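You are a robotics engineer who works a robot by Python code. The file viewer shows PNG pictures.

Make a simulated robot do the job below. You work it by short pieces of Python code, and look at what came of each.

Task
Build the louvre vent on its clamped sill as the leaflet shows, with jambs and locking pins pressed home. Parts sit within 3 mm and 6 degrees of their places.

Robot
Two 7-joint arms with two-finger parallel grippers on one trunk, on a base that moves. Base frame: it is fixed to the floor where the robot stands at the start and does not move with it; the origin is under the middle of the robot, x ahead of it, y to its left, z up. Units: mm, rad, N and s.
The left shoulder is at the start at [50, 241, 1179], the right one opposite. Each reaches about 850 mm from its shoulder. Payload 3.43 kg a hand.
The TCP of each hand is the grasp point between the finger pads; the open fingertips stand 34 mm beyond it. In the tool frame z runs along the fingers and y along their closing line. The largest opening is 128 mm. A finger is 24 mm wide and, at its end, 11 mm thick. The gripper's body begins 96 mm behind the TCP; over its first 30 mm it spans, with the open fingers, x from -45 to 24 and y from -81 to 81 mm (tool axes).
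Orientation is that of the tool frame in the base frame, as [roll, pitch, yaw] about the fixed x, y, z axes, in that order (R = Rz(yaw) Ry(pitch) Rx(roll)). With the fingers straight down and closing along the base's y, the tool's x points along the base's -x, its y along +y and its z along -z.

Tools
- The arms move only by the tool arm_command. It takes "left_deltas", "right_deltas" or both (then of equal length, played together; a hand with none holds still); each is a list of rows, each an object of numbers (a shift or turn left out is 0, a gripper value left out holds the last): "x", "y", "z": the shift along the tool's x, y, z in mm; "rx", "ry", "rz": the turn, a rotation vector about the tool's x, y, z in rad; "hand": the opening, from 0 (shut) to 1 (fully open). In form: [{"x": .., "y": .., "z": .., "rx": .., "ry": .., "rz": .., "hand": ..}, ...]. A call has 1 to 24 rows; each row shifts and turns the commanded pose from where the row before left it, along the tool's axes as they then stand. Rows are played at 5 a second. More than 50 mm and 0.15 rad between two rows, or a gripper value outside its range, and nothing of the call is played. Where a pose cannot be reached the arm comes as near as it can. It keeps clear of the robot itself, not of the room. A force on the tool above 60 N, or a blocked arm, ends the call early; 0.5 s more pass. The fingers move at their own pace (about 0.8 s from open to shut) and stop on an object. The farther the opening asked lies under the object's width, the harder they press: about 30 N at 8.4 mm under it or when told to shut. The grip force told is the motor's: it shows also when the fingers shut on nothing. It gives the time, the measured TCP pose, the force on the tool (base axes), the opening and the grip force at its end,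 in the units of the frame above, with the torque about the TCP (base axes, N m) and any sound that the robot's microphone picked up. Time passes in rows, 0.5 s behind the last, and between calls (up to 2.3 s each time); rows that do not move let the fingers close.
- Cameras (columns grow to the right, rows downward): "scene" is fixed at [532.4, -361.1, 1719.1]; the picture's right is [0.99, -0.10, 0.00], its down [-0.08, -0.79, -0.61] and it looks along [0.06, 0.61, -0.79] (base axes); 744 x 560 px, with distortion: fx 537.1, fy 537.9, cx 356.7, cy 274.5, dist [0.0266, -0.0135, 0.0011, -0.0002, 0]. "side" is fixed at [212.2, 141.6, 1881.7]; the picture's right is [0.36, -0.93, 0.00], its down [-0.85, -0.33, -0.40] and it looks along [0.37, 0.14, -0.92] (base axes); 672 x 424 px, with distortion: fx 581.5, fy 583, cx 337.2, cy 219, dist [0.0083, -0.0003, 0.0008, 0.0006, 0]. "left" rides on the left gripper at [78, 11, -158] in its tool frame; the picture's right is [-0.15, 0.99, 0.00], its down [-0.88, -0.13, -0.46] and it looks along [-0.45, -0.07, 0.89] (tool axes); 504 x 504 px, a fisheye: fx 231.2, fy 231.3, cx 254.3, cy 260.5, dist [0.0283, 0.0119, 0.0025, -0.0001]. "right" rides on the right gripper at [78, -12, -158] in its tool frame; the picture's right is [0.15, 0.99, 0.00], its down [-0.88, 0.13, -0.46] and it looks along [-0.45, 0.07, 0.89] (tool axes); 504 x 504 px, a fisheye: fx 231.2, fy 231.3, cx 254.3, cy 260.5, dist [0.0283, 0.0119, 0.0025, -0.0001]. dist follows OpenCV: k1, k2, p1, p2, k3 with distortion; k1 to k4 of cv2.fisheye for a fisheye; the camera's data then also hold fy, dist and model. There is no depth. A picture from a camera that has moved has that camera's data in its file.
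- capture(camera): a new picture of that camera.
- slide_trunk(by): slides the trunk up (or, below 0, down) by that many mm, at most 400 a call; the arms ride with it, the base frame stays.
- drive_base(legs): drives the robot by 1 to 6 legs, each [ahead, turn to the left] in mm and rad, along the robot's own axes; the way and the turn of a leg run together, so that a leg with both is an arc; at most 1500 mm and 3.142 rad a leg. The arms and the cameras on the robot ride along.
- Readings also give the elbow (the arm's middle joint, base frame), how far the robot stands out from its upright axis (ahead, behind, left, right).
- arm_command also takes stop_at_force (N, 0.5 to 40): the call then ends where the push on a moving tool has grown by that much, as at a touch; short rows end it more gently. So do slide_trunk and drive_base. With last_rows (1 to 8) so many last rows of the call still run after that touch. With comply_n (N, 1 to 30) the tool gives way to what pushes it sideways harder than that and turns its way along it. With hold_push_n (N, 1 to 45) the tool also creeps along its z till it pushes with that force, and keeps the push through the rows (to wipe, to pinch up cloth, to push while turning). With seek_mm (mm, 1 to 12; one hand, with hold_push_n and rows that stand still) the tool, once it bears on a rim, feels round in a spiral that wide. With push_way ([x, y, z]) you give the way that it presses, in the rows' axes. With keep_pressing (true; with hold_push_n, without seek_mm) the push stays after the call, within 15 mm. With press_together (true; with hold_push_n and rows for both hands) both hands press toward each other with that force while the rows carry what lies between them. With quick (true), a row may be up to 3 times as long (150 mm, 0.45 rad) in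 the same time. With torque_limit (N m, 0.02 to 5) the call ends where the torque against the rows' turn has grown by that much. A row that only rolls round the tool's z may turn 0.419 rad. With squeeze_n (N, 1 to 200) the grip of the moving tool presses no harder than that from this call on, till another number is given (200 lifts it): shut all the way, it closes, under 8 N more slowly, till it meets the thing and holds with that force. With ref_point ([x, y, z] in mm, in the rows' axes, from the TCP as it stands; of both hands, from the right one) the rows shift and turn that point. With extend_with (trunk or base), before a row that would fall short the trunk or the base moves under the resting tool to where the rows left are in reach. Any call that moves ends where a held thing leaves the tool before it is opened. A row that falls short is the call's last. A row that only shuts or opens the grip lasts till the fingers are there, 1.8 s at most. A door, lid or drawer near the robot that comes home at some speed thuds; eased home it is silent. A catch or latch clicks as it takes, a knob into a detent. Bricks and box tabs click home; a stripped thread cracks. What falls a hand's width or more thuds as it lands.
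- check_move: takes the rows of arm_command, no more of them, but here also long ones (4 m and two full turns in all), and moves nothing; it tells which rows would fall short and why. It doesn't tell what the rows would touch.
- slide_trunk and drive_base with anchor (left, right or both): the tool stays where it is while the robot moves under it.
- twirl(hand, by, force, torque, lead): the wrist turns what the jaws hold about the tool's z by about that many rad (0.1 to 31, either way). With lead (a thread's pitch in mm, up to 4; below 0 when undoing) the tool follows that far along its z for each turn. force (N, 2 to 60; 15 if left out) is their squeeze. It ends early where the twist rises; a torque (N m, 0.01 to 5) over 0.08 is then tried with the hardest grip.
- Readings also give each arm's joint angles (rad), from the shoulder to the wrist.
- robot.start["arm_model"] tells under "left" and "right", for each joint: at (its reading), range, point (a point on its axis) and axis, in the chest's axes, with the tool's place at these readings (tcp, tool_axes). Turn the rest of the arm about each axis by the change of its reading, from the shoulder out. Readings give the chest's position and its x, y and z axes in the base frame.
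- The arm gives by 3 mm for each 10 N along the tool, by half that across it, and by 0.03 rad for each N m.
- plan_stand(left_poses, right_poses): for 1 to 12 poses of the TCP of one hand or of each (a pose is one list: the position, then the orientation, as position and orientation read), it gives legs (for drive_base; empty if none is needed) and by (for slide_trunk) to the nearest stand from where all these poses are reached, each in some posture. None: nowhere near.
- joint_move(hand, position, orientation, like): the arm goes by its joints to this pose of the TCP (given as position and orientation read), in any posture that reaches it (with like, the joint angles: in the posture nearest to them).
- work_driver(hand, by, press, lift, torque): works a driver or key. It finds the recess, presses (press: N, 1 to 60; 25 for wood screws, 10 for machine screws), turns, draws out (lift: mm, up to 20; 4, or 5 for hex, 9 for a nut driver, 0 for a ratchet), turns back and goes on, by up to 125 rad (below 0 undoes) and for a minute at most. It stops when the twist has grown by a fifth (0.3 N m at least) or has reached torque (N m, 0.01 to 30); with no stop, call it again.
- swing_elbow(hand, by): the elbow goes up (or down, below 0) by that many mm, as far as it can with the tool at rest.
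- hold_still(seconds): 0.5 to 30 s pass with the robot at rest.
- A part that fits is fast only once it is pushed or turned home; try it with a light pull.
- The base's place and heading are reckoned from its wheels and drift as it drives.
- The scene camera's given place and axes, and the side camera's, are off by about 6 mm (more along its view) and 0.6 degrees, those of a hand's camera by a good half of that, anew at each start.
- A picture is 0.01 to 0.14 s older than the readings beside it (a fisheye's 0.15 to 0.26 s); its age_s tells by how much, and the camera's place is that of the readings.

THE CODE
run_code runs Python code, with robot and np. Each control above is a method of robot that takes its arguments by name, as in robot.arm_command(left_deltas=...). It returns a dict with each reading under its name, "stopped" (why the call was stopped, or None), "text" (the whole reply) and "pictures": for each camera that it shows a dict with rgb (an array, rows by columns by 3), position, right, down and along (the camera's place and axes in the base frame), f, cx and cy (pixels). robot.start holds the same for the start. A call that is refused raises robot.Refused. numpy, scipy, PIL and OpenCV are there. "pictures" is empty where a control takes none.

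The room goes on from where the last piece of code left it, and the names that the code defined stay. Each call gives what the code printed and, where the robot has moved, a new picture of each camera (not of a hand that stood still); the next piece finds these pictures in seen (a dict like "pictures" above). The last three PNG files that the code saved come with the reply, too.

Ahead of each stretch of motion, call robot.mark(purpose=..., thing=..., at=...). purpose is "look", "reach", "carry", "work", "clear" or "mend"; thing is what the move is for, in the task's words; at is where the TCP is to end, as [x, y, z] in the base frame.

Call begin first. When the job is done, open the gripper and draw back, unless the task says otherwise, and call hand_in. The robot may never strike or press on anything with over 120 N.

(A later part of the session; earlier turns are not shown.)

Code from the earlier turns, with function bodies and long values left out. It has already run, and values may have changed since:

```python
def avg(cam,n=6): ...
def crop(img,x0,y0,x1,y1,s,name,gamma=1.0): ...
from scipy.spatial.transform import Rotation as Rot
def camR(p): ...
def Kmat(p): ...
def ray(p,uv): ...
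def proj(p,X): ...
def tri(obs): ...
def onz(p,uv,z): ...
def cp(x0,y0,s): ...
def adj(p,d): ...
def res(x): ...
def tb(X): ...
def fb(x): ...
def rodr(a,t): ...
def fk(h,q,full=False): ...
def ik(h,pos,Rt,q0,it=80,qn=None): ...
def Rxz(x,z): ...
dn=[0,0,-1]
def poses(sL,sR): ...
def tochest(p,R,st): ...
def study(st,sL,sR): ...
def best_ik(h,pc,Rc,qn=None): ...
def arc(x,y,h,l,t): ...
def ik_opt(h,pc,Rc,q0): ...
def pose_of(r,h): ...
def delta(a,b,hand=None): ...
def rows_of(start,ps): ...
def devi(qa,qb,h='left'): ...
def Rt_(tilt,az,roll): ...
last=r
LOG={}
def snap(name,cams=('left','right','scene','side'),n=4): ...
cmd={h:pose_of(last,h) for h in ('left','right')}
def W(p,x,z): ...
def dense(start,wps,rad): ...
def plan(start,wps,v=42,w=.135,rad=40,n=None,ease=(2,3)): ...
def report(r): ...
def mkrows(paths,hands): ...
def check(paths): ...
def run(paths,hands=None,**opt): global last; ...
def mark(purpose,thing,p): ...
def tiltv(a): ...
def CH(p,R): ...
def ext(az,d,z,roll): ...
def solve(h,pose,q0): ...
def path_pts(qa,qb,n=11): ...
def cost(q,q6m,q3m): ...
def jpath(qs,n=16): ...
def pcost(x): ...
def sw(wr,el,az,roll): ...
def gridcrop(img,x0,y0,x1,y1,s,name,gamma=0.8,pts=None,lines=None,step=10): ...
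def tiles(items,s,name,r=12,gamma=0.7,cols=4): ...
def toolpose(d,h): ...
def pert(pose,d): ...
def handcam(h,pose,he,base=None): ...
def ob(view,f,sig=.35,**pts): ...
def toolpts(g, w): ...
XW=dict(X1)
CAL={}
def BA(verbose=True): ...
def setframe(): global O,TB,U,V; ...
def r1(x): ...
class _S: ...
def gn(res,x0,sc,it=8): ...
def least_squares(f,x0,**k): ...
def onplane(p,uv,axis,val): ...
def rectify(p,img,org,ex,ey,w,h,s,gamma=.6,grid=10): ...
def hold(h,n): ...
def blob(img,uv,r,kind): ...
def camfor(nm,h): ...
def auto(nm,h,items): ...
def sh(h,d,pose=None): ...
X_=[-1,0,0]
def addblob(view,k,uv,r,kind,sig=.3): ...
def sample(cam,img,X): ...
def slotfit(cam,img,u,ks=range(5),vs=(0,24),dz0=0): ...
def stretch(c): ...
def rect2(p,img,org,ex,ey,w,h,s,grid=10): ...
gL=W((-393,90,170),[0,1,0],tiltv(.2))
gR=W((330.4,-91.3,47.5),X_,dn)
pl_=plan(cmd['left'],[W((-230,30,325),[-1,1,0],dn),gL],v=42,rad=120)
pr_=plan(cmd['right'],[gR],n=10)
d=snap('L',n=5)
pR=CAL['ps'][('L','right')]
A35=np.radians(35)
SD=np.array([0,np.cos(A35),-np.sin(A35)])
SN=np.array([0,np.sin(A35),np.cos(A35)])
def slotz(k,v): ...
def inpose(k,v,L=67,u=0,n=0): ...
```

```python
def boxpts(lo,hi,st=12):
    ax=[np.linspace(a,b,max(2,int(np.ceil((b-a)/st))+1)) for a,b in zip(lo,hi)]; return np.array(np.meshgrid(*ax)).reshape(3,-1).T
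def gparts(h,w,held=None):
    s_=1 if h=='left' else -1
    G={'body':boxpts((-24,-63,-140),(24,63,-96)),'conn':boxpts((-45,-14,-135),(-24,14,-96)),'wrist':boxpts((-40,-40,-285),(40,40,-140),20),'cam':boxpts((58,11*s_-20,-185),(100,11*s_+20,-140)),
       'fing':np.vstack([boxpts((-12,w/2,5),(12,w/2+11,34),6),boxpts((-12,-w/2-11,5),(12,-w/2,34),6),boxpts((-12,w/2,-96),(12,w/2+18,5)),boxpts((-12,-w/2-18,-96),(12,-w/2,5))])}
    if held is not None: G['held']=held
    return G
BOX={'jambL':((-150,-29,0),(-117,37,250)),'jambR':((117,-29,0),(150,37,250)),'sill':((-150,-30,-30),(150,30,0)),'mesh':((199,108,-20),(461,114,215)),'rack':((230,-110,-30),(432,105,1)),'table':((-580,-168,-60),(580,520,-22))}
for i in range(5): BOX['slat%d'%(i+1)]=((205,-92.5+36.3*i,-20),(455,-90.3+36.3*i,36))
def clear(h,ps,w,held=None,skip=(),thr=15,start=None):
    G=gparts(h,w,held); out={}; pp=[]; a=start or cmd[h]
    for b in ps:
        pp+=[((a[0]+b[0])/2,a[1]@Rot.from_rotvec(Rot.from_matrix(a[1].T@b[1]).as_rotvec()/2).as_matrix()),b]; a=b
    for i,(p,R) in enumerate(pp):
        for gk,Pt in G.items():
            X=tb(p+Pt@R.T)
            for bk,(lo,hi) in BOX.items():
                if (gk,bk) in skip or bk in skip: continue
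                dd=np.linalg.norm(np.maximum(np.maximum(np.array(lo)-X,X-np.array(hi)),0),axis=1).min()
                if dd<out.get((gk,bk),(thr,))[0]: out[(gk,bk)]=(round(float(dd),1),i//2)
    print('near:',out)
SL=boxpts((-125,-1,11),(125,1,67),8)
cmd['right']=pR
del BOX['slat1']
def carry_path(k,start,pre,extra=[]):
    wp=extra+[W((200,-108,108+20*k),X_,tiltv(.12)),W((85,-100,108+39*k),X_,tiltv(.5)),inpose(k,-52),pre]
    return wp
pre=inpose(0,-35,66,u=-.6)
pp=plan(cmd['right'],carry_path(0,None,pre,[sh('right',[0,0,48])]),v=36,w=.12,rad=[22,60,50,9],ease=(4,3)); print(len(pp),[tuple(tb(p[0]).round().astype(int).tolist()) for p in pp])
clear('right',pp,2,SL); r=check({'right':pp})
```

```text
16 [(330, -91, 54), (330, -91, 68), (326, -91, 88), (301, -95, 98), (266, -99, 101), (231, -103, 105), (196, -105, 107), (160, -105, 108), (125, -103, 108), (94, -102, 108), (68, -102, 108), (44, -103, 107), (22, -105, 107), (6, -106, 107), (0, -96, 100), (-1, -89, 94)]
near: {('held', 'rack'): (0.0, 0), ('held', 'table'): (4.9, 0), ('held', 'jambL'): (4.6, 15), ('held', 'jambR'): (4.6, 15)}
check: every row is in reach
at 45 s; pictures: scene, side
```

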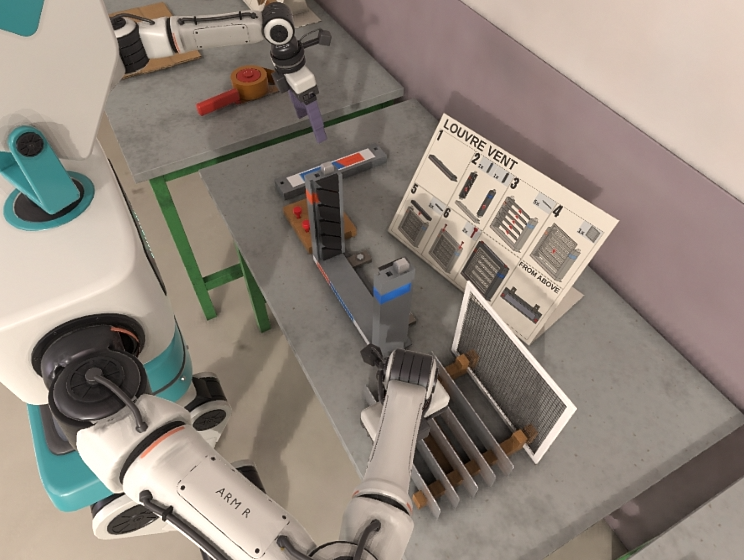

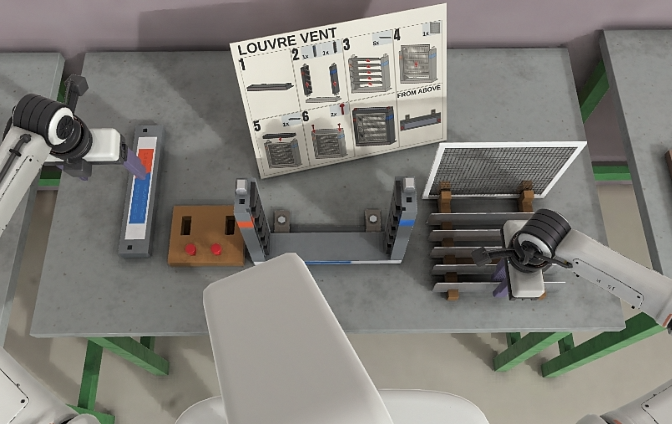

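```python
run({'right':hold('right',1)},hands={'right':{0:0.0}})
d=snap('M',('right',),4)
if 0.3<last['right_gripper_width']<6 and np.linalg.norm(last['right_force'])<8:
    mark('carry','slat 1',pre[0]); run({'right':pp+[pre]})
    d=snap('N',n=6)
    gridcrop(d['right']['rgb'],180,20,400,340,5,'c1.png',.6); gridcrop(d['scene']['rgb'],290,200,430,380,8,'c2.png',.6)
```

```text
t 46.1 stopped: None chest [152.3, 119.2, 1179.1] {}
  left at [-394.3   88.9  171.2] -cmd [-1.5 -1.1  1.4] rot [1. 5. 3.] F [-0.2 -0.2 -0.5] M [-0.02 -0.02  0.05] w 94.7 0.1 q [1.546, 0.972, -1.511, 1.333, 1.473, -1.419, -2.779]
  right at [329.9 -90.9  46.5] -cmd [-0.3 -0.2 -0.3] rot [ 0.  1. -1.] F [-0.2 -0.8 -0.4] M [-0.03  0.    0.01] w 1.4 30.1 q [1.417, 1.189, -1.766, 1.979, -1.761, 1.281, -0.744]
  >> right joints allow a turn about the tool's z of: [3.665, -2.269]
t 50.0 stopped: None chest [152.9, 120.2, 1172.6] {}
  left at [-394.2   89.1  170.8] -cmd [-1.4 -0.9  1. ] rot [1. 5. 3.] F [-0.8 -0.  -0.6] M [ 0.    0.03 -0.01] w 94.7 0.0 q [1.599, 0.97, -1.569, 1.332, 1.506, -1.414, -2.779]
  right at [ -1.1 -89.4  96.2] -cmd [-0.5 -0.3  1.7] rot [-1.  2. -1.] F [ 0.9  0.2 -1.4] M [-0.02 -0.    0.01] w 1.4 30.1 q [1.585, -0.079, -2.161, 2.126, -2.576, 1.766, 0.834]
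  >> right joints allow a turn about the tool's z of: [2.443, -1.047]
at 50 s; pictures: scene, right, side, c1.png, c2.png
```

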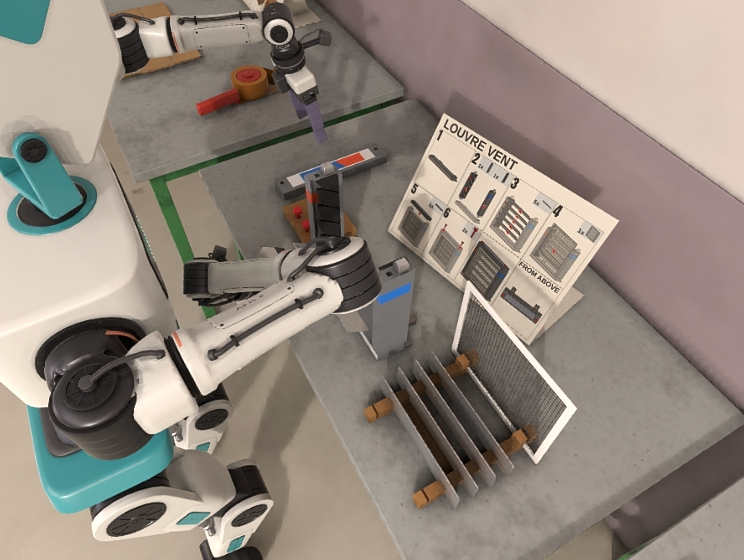

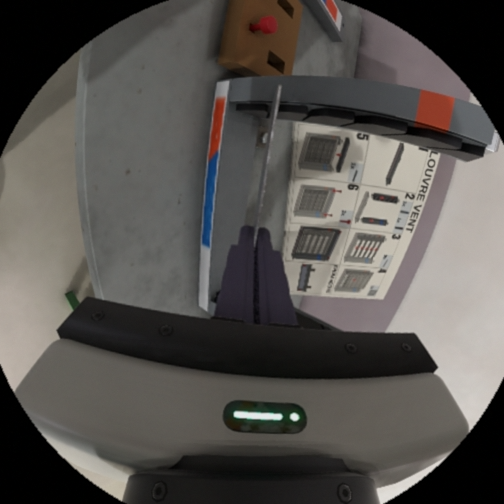

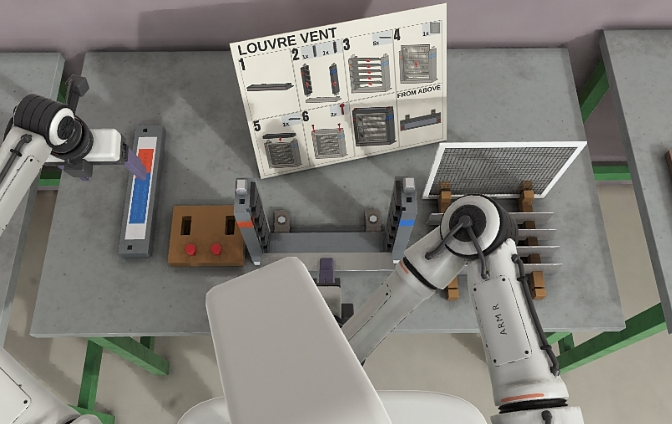

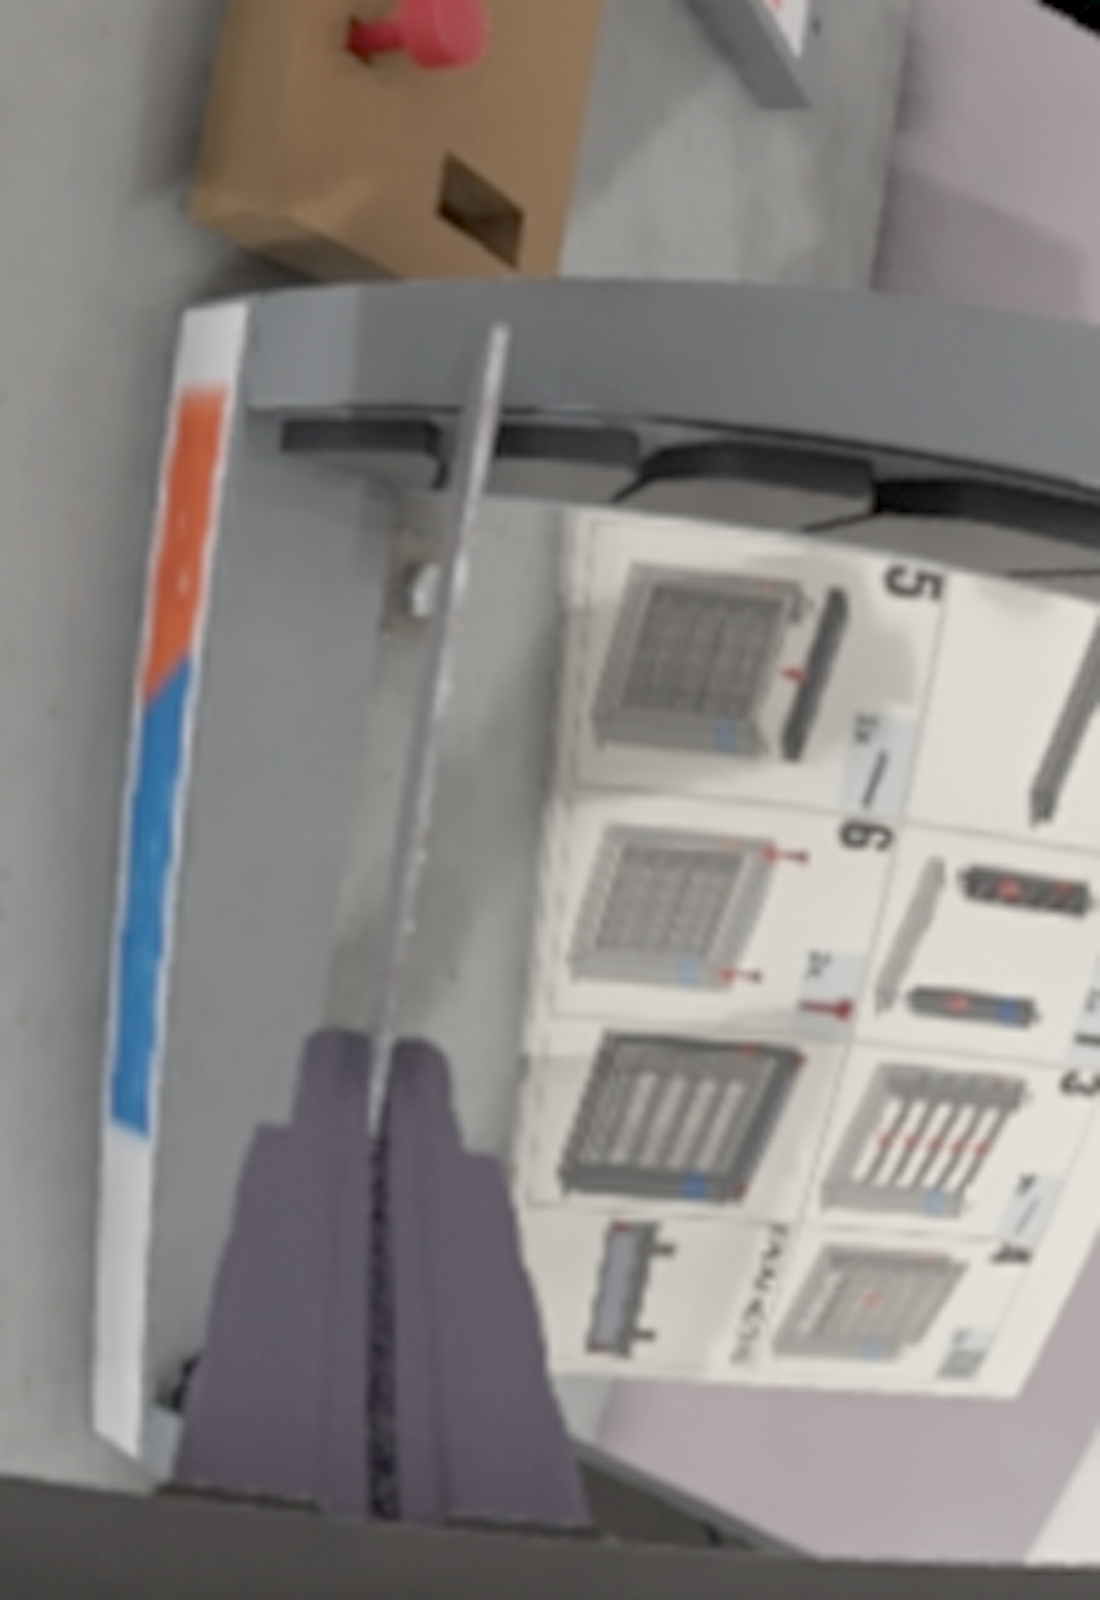

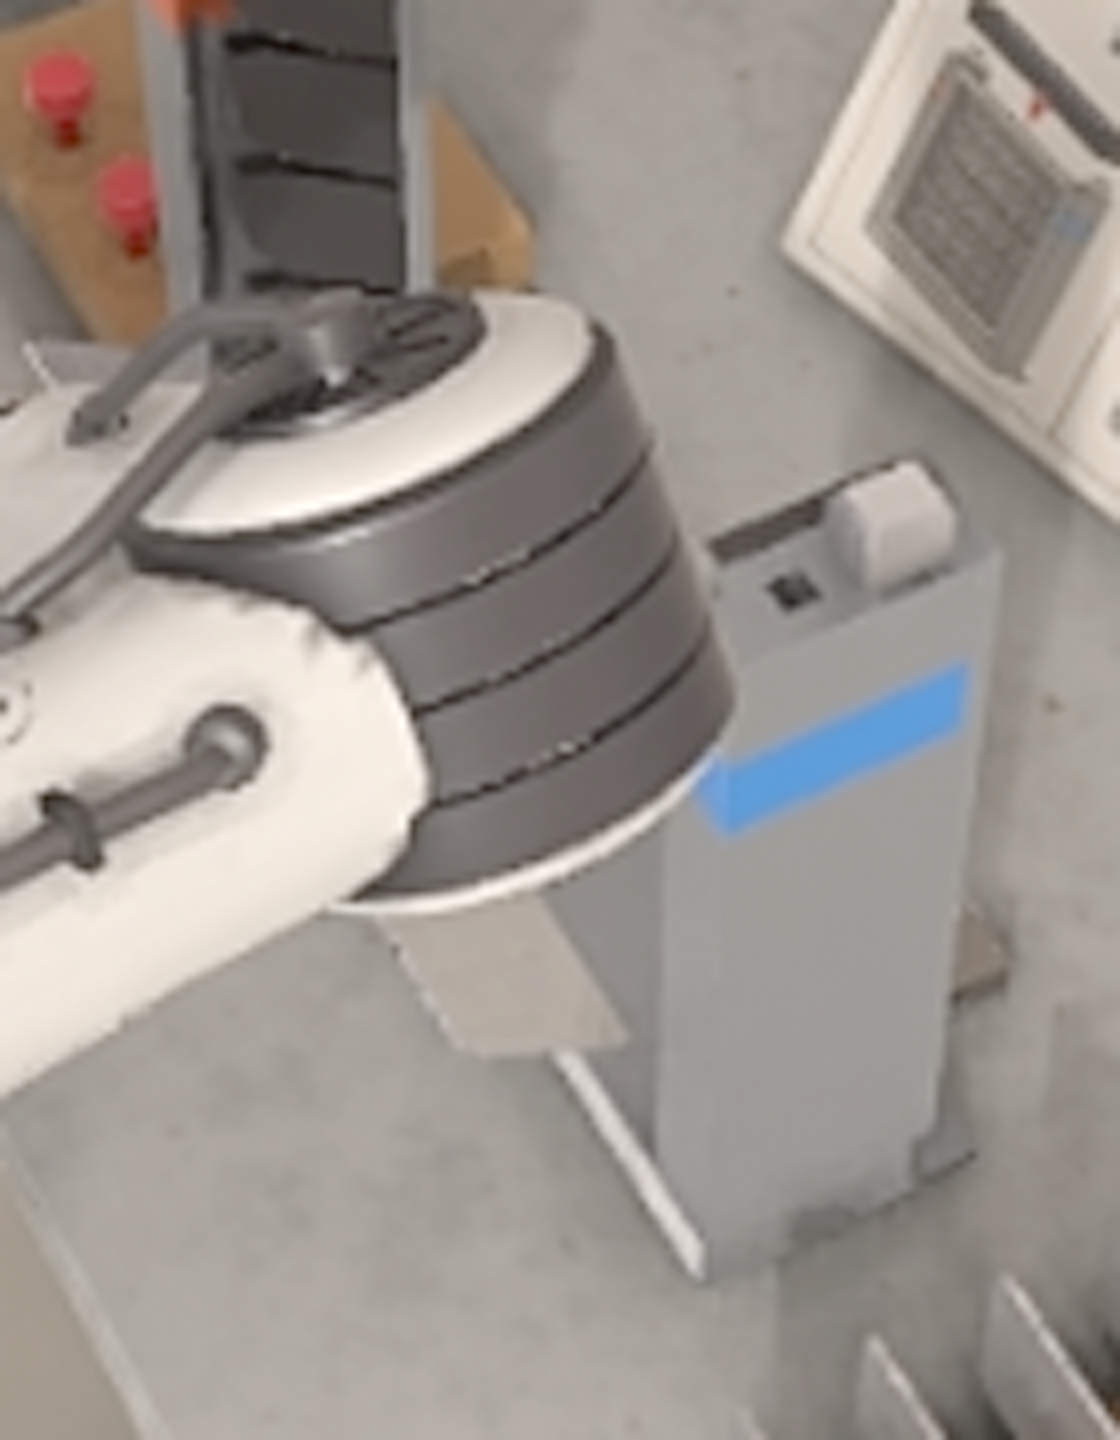

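```python
def seg(a,b,n=12): return np.linspace(a,b,n)
def frame_lines():
    L=[]
    for s_ in (-1,1):
        for u,v in((125,-29),(150,-29),(117.3,-17.6),(117.3,36)): L.append(seg((s_*u,v,0),(s_*u,v,233.5),30))
        L.append(seg((s_*125,-29,0),(s_*150,-29,0))); L.append(seg((s_*125,-29,233.5),(s_*150,-29,233.5)))
        L.append(seg((s_*117.3,-17.6,0),(s_*117.3,30,0)))
        for k in range(5): L.append(seg((s_*117.3,-17.6,slotz(k,-17.6)),(s_*117.3,28,slotz(k,28))))
    L.append(seg((-150,-30.3,0),(150,-30.3,0),30))
    return L
def slat_lines(pose,x0=0,z0=11,wd=55):
    o=np.array([[-122.4,0,0],[122.4,0,0],[124.6,0,4],[124.6,0,wd-4],[122.4,0,wd],[-122.4,0,wd],[-124.6,0,wd-4],[-124.6,0,4],[-122.4,0,0]])+[x0,0,z0]
    return [pose[0]+seg(a,b,20)@pose[1].T for a,b in zip(o,o[1:])]
def overlay(cam,img,box,s,name,pose=None,gamma=.6,**k):
    Ls=[(proj(cam,fb(l)),(0,255,0)) for l in frame_lines()]
    if pose is not None: Ls+=[(proj(cam,l),(255,0,255)) for l in slat_lines(pose,**k)]
    gridcrop(img,*box,s,name,gamma,lines=Ls)
d=LOG['N']; tp=toolpose(d,'right'); cR=camfor('N','right')
overlay(cR,d['right']['rgb'],(205,65,345,165),10,'c1.png',tp,x0=-.6)
overlay(CAL['cams']['side'],d['side']['rgb'],(235,215,425,290),8,'c2.png',tp,x0=-.6)
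overlay(CAL['cams']['scene'],d['scene']['rgb'],(280,230,400,365),10,'c3.png',tp,x0=-.6)
print(tb(tp[0]),tb(cmd['right'][0]))
```

```text
[ -1.36 -89.01  95.86] [ -0.6  -89.06  94.47]
at 50 s; pictures: c1.png, c2.png, c3.png
```

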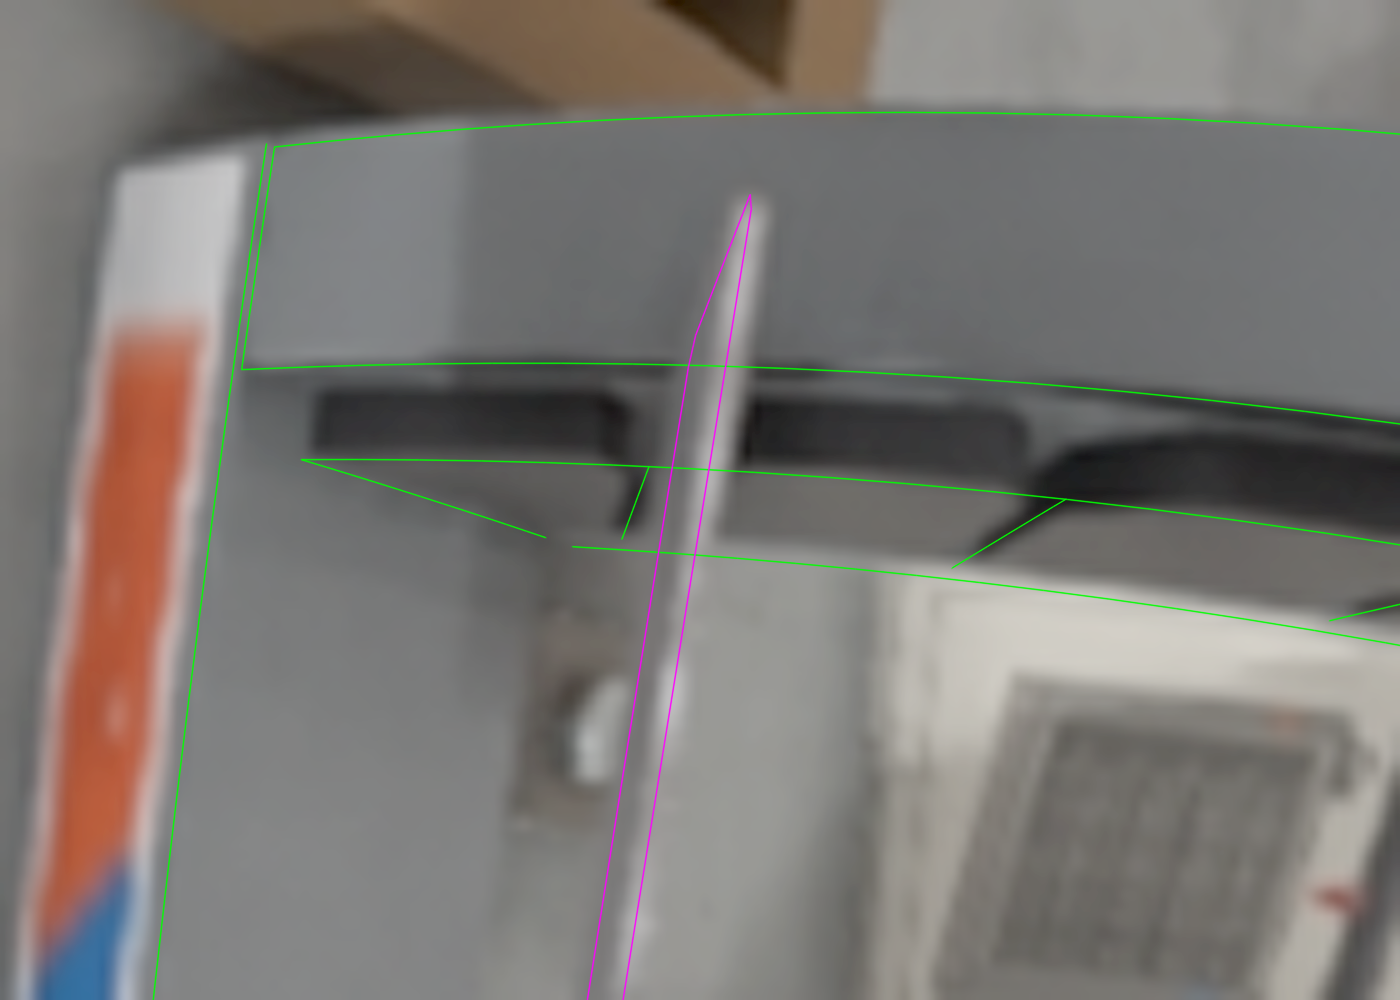

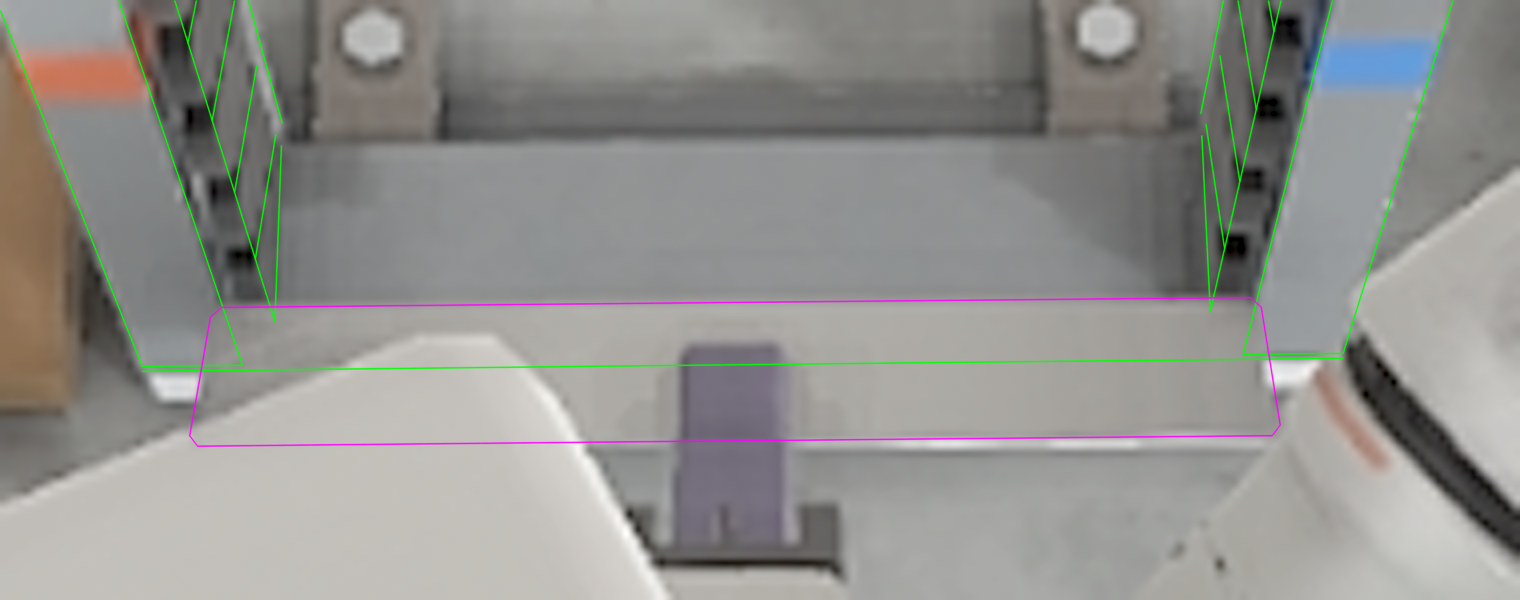

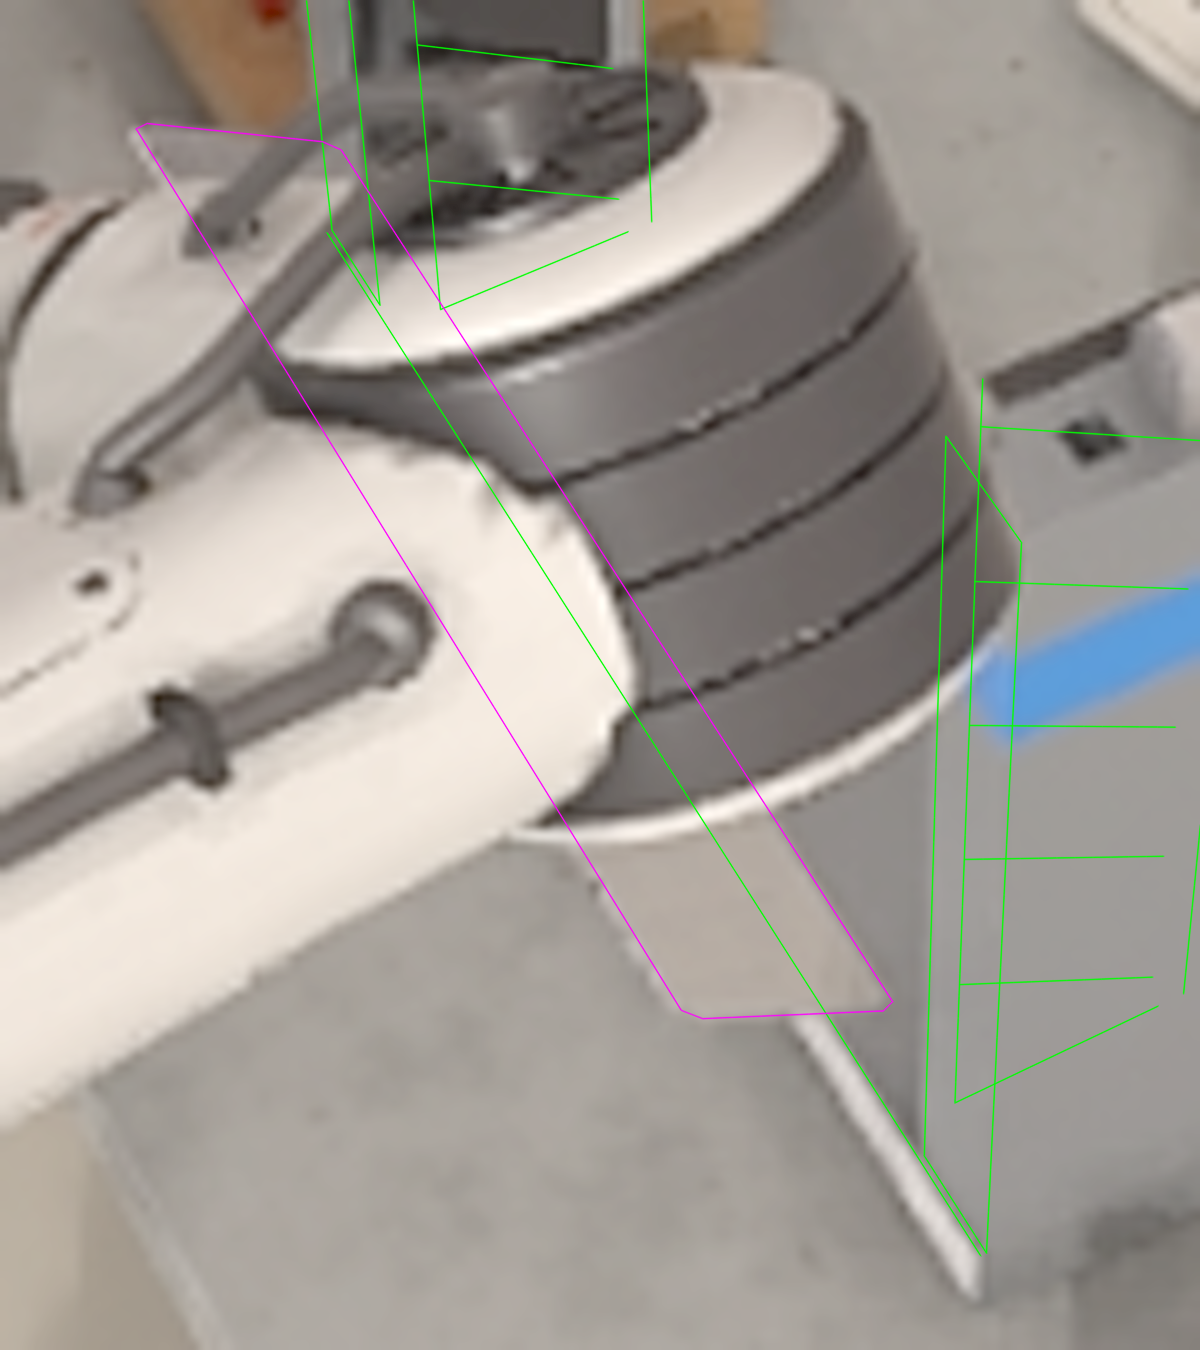

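```python
base=sh('right',-1.7*SN)
pp=[sh('right',s*SD,base) for s in (4,9,14,19,24,29,33)]
mark('work','slat 1',sh('right',76*SD,base)[0])
r=run({'right':pp},stop_at_force=7)
d=snap('O',('right','side','scene'),4); tp=toolpose(d,'right'); cR=camfor('O','right'); print(tb(tp[0]),tb(cmd['right'][0]))
overlay(cR,d['right']['rgb'],(205,55,345,155),10,'c1.png',tp,x0=-1)
```

```text
t 51.7 stopped: None chest [152.5, 121.0, 1175.3] {}
  left at [-394.1   88.9  171.1] -cmd [-1.4 -1.   1.3] rot [1. 5. 3.] F [-0.6  0.3 -0.6] M [0.03 0.04 0.02] w 94.7 0.2 q [1.593, 0.972, -1.571, 1.333, 1.504, -1.407, -2.777]
  right at [ -0.4 -61.9  75.5] -cmd [0.2 1.1 1.3] rot [-1.  2. -1.] F [-0.6 -0.3 -0.3] M [ 0.    0.   -0.02] w 1.4 29.7 q [1.604, -0.091, -2.246, 2.03, -2.594, 1.641, 0.86]
  >> right joints allow a turn about the tool's z of: [2.443, -0.873]
[ -0.56 -62.21  75.78] [ -0.6  -63.01  74.15]
at 52 s; pictures: scene, right, side, c1.png
```

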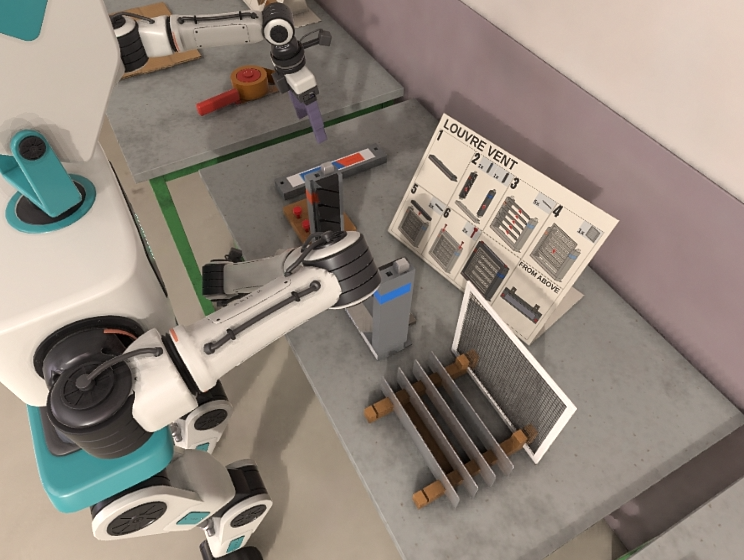

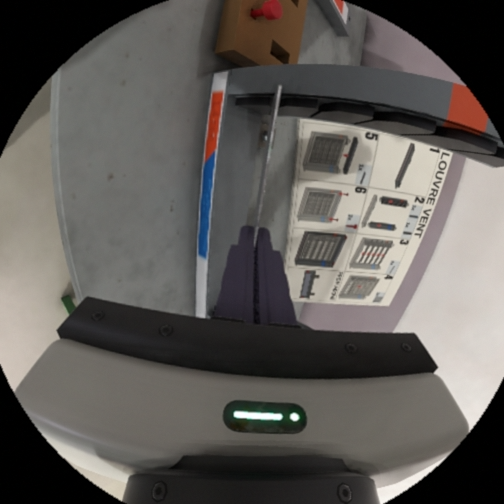

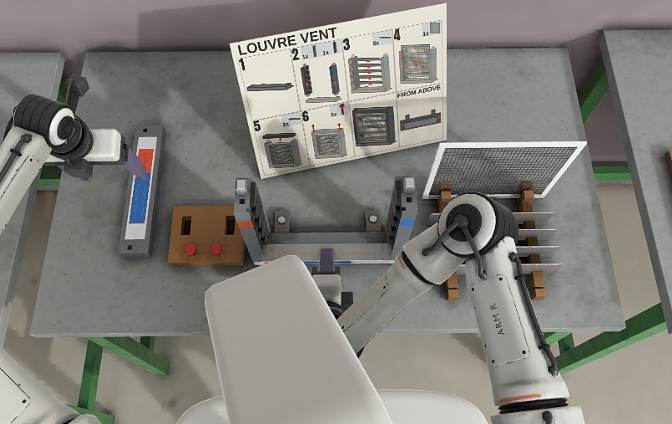

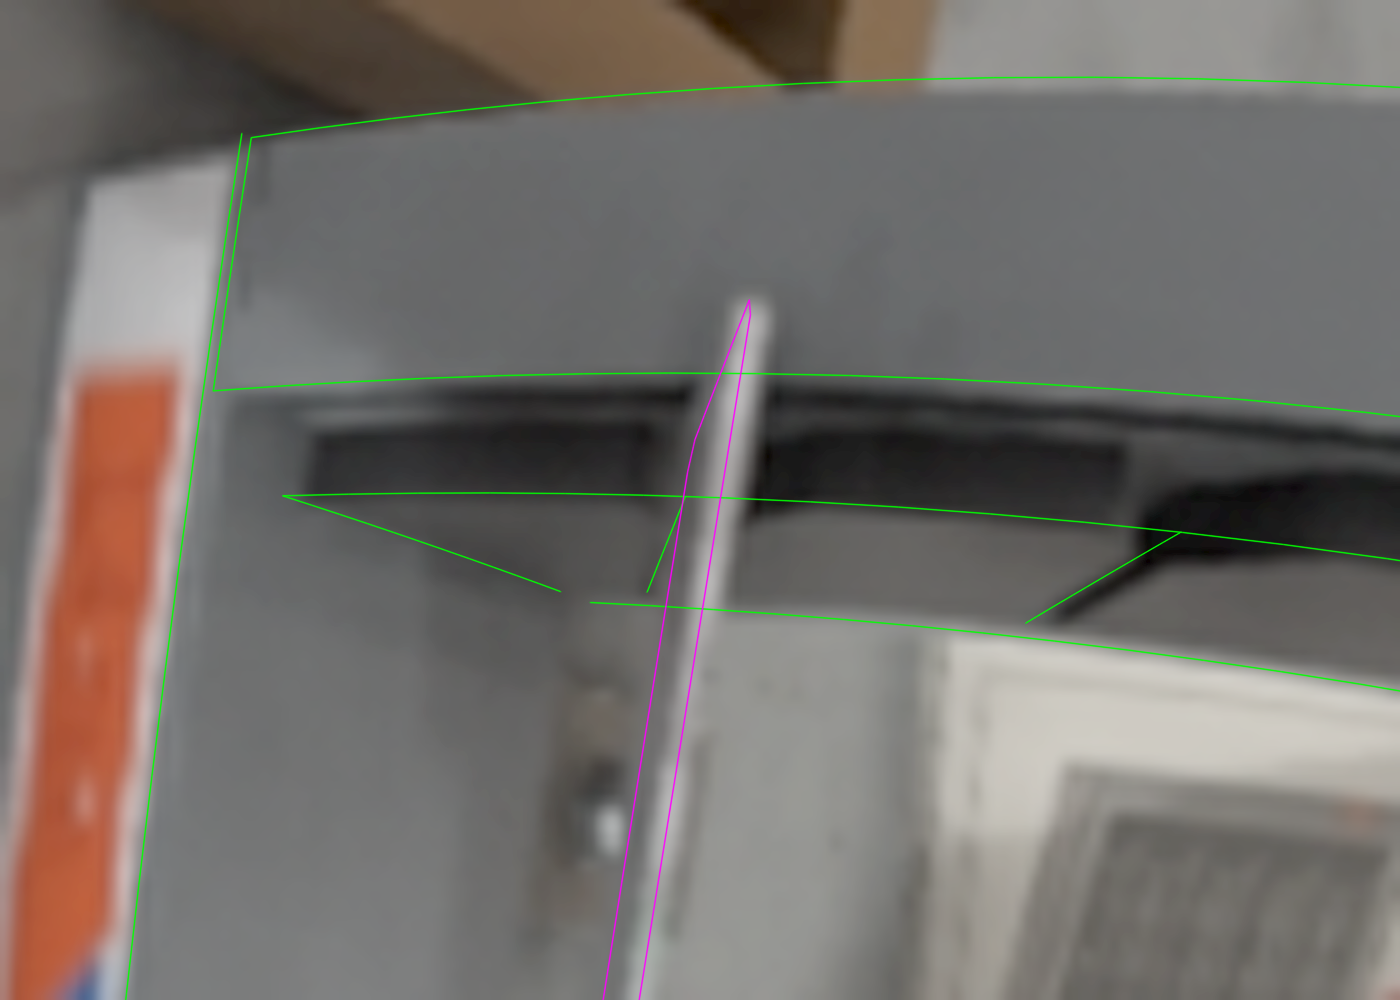

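```python
base=cmd['right']
pp=[sh('right',s*SD,base) for s in (5,10,15,20,25,30,35,39,42,44,45.5)]
r=run({'right':pp+[pp[-1]]*2},stop_at_force=7)
d=snap('P',('right','side','scene'),4); tp=toolpose(d,'right'); cR=camfor('P','right'); print(tb(tp[0]),tb(cmd['right'][0]),'lead v',tb(tp[0])[1]+66*SD[1])
overlay(cR,d['right']['rgb'],(195,30,355,160),9,'c1.png',tp,x0=-1)
overlay(CAL['cams']['side'],d['side']['rgb'],(235,205,425,290),8,'c2.png',tp,x0=-1)
```

```text
t 54.5 stopped: None chest [152.0, 120.8, 1175.3] {}
  left at [-394.1   88.6  171.4] -cmd [-1.4 -1.3  1.6] rot [1. 5. 3.] F [ 1.4 -0.1  0.4] M [-0.   -0.01  0.01] w 94.7 0.0 q [1.593, 0.972, -1.571, 1.333, 1.504, -1.405, -2.777]
  right at [ -1.3 -26.7  50.3] -cmd [-0.7 -0.9  2.2] rot [2. 3. 4.] F [ 0.6 -0.   5.4] M [0.04 0.   0.18] w 1.4 30.1 q [1.573, -0.072, -2.299, 1.901, -2.655, 1.515, 0.824]
  >> right joints allow a turn about the tool's z of: [2.443, -0.873]
[ -1.12 -26.17  50.62] [ -0.6  -25.74  48.05] lead v 27.896616492581806
at 55 s; pictures: scene, right, side, c1.png, c2.png
```

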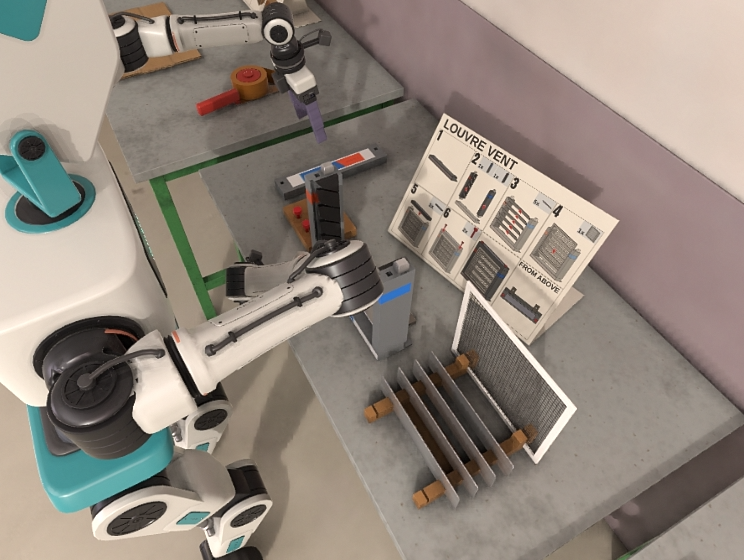

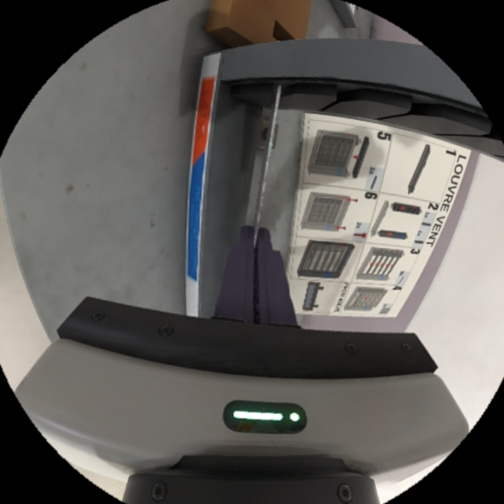

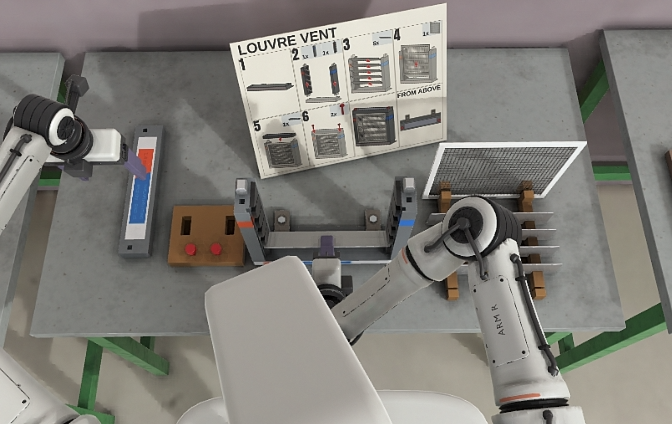

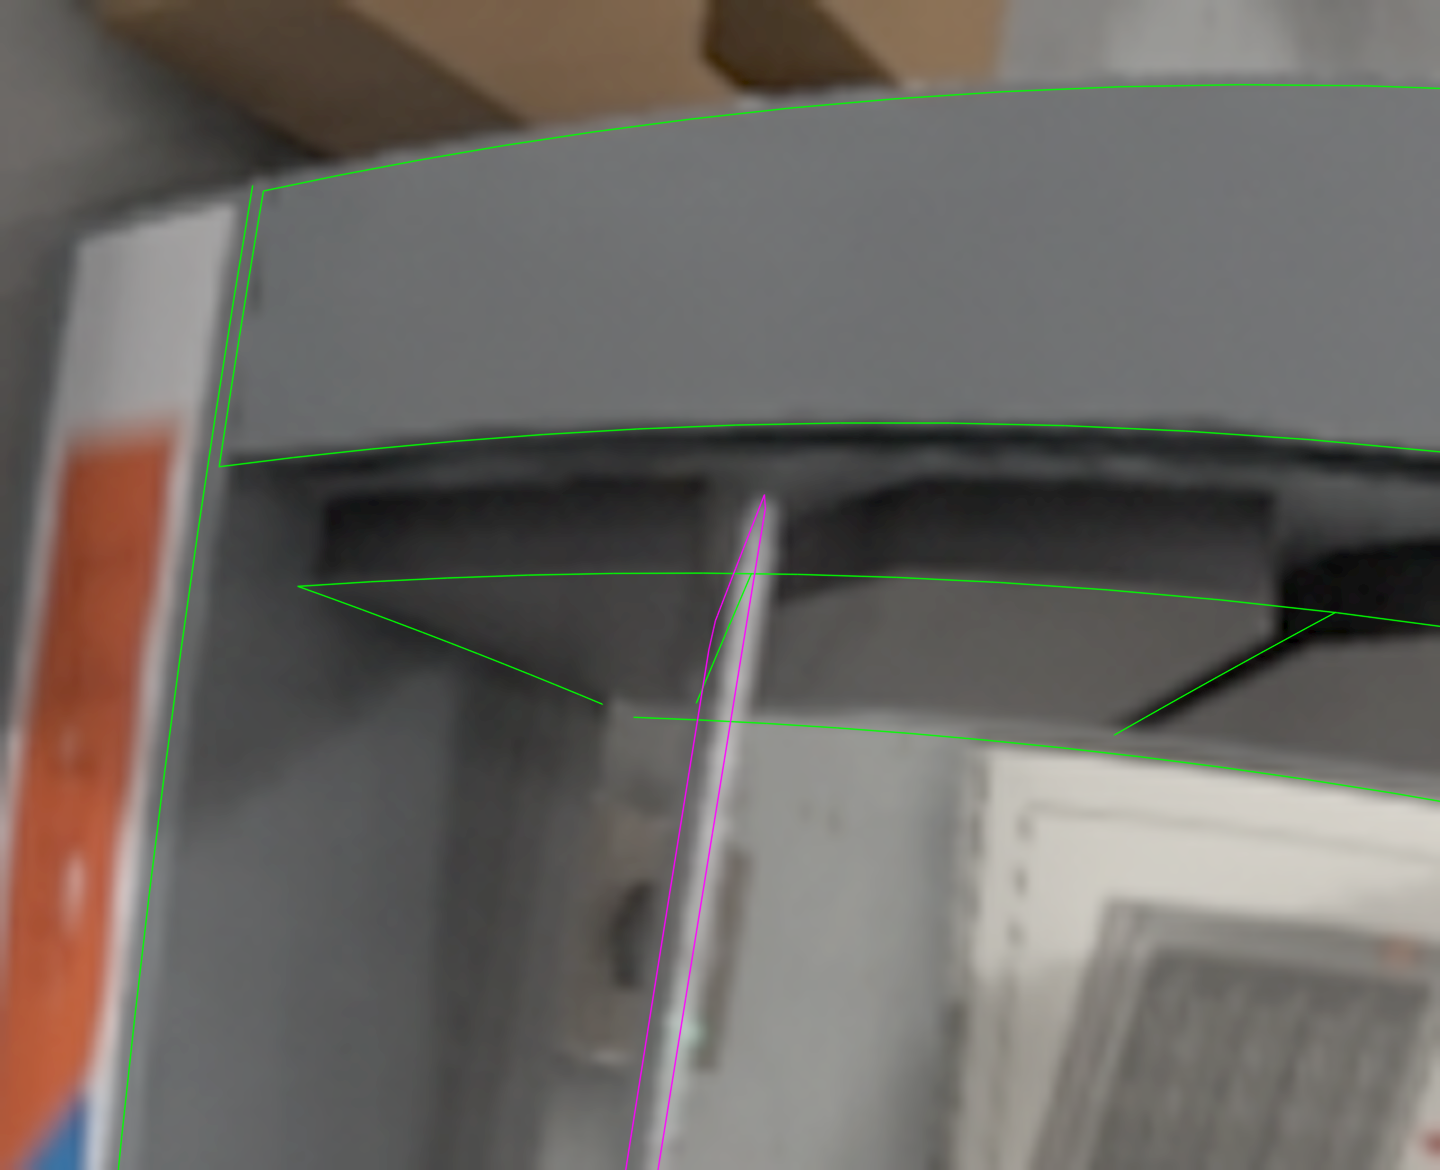

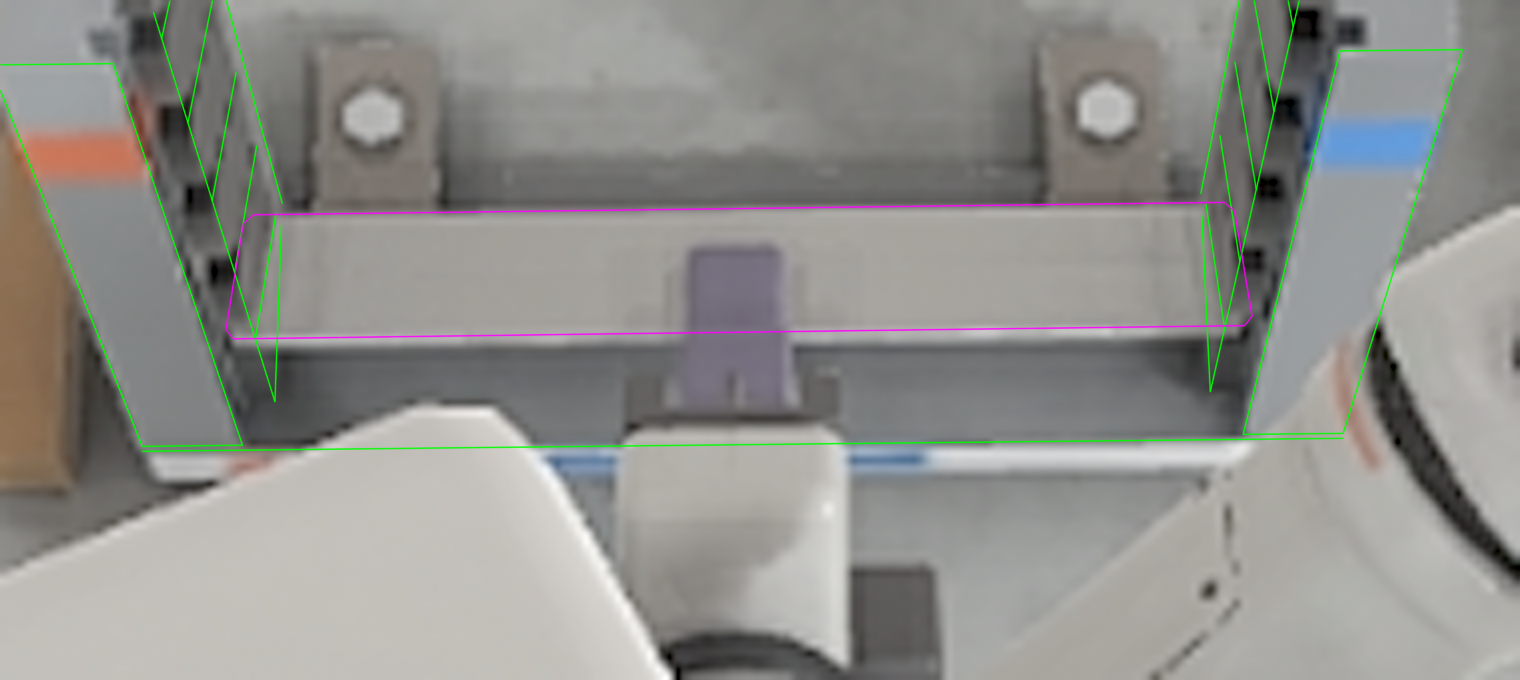

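```python
SP={k:(tb(XW['s%dL'%(k+1)])+tb(XW['s%dR'%(k+1)]))/2 for k in range(5)}; print(SP)
def to_rack(k,g,up):
    p0=tb(cmd['right'][0])
    wp=[sh('right',-62*SD),W((85,-100,max(p0[2]+38,110)),X_,tiltv(.5)),W((205,-108,(p0[2]+38+100)/2+10),X_,tiltv(.12)),up,g]
    pp=plan(cmd['right'],wp,v=42,w=.13,rad=[18,50,50,24],ease=(2,4))
    return [cmd['right']]+pp
g=W((SP[1][0]+.2,SP[1][1]+.2,47.3),X_,dn); up=W((SP[1][0]+.2,SP[1][1]+.2,110),X_,dn)
pp=to_rack(1,g,up); print(len(pp),[tuple(tb(p[0]).round().astype(int).tolist()) for p in pp]); clear('right',pp,20); r=check({'right':pp})
if r['text'].startswith('every'):
    mark('clear','slat 1',sh('right',-62*SD)[0]); run({'right':pp[:1]},hands={'right':{0:0.15}})
    mark('reach','slat 2',g[0]); run({'right':pp[1:]})
    d=snap('Q',('right','side','scene'),4); gridcrop(d['right']['rgb'],170,50,400,330,5,'c1.png',.7); overlay(CAL['cams']['side'],d['side']['rgb'],(235,205,425,290),8,'c2.png',inpose(0,27.4,66))
```

```text
{0: array([330.72, -91.43,  35.88]), 1: array([329.83, -54.83,  35.73]), 2: array([330.08, -18.76,  35.78]), 3: array([330.29,  17.66,  35.76]), 4: array([330.59,  53.58,  35.77])}
17 [(-1, -26, 48), (-1, -36, 56), (-1, -58, 71), (14, -81, 88), (37, -87, 95), (60, -93, 102), (87, -98, 106), (119, -102, 108), (157, -105, 106), (196, -103, 104), (234, -95, 105), (271, -80, 107), (307, -65, 109), (329, -55, 94), (330, -55, 71), (330, -55, 55), (330, -55, 47)]
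near: {('fing', 'sill'): (11.4, 0), ('fing', 'slat2'): (8.4, 15), ('fing', 'slat3'): (9.2, 16), ('fing', 'rack'): (12.3, 16)}
check: every row is in reach
t 55.5 stopped: None chest [152.3, 121.0, 1175.3] {}
  left at [-394.1   88.9  171.3] -cmd [-1.4 -1.   1.5] rot [1. 5. 3.] F [ 0.5 -0.1 -0.6] M [ 0.01 -0.   -0.01] w 94.7 0.1 q [1.593, 0.972, -1.571, 1.333, 1.504, -1.407, -2.777]
  right at [ -1.1 -26.8  50.1] -cmd [-0.5 -1.1  2. ] rot [1. 2. 4.] F [-0.3  0.3  0.4] M [-0.02  0.02  0.02] w 19.0 0.1 q [1.573, -0.072, -2.299, 1.902, -2.653, 1.517, 0.826]
  >> right joints allow a turn about the tool's z of: [2.443, -1.047]
t 59.2 stopped: None chest [152.9, 120.8, 1169.5] {}
  left at [-394.2   89.1  171.3] -cmd [-1.4 -0.9  1.5] rot [1. 5. 3.] F [-0.8  0.3  0.2] M [-0.01 -0.04  0.01] w 94.7 0.0 q [1.599, 0.97, -1.564, 1.332, 1.504, -1.417, -2.779]
  right at [330.4 -55.2  46.6] -cmd [ 0.3 -0.6 -0.7] rot [ 0.  1. -1.] F [-0.7  0.3 -0.2] M [0.03 0.02 0.01] w 19.0 0.0 q [1.773, 1.042, -2.171, 1.848, -1.587, 1.134, -0.784]
  >> right joints allow a turn about the tool's z of: [3.665, -2.094]
at 59 s; pictures: scene, right, side, c1.png, c2.png
```

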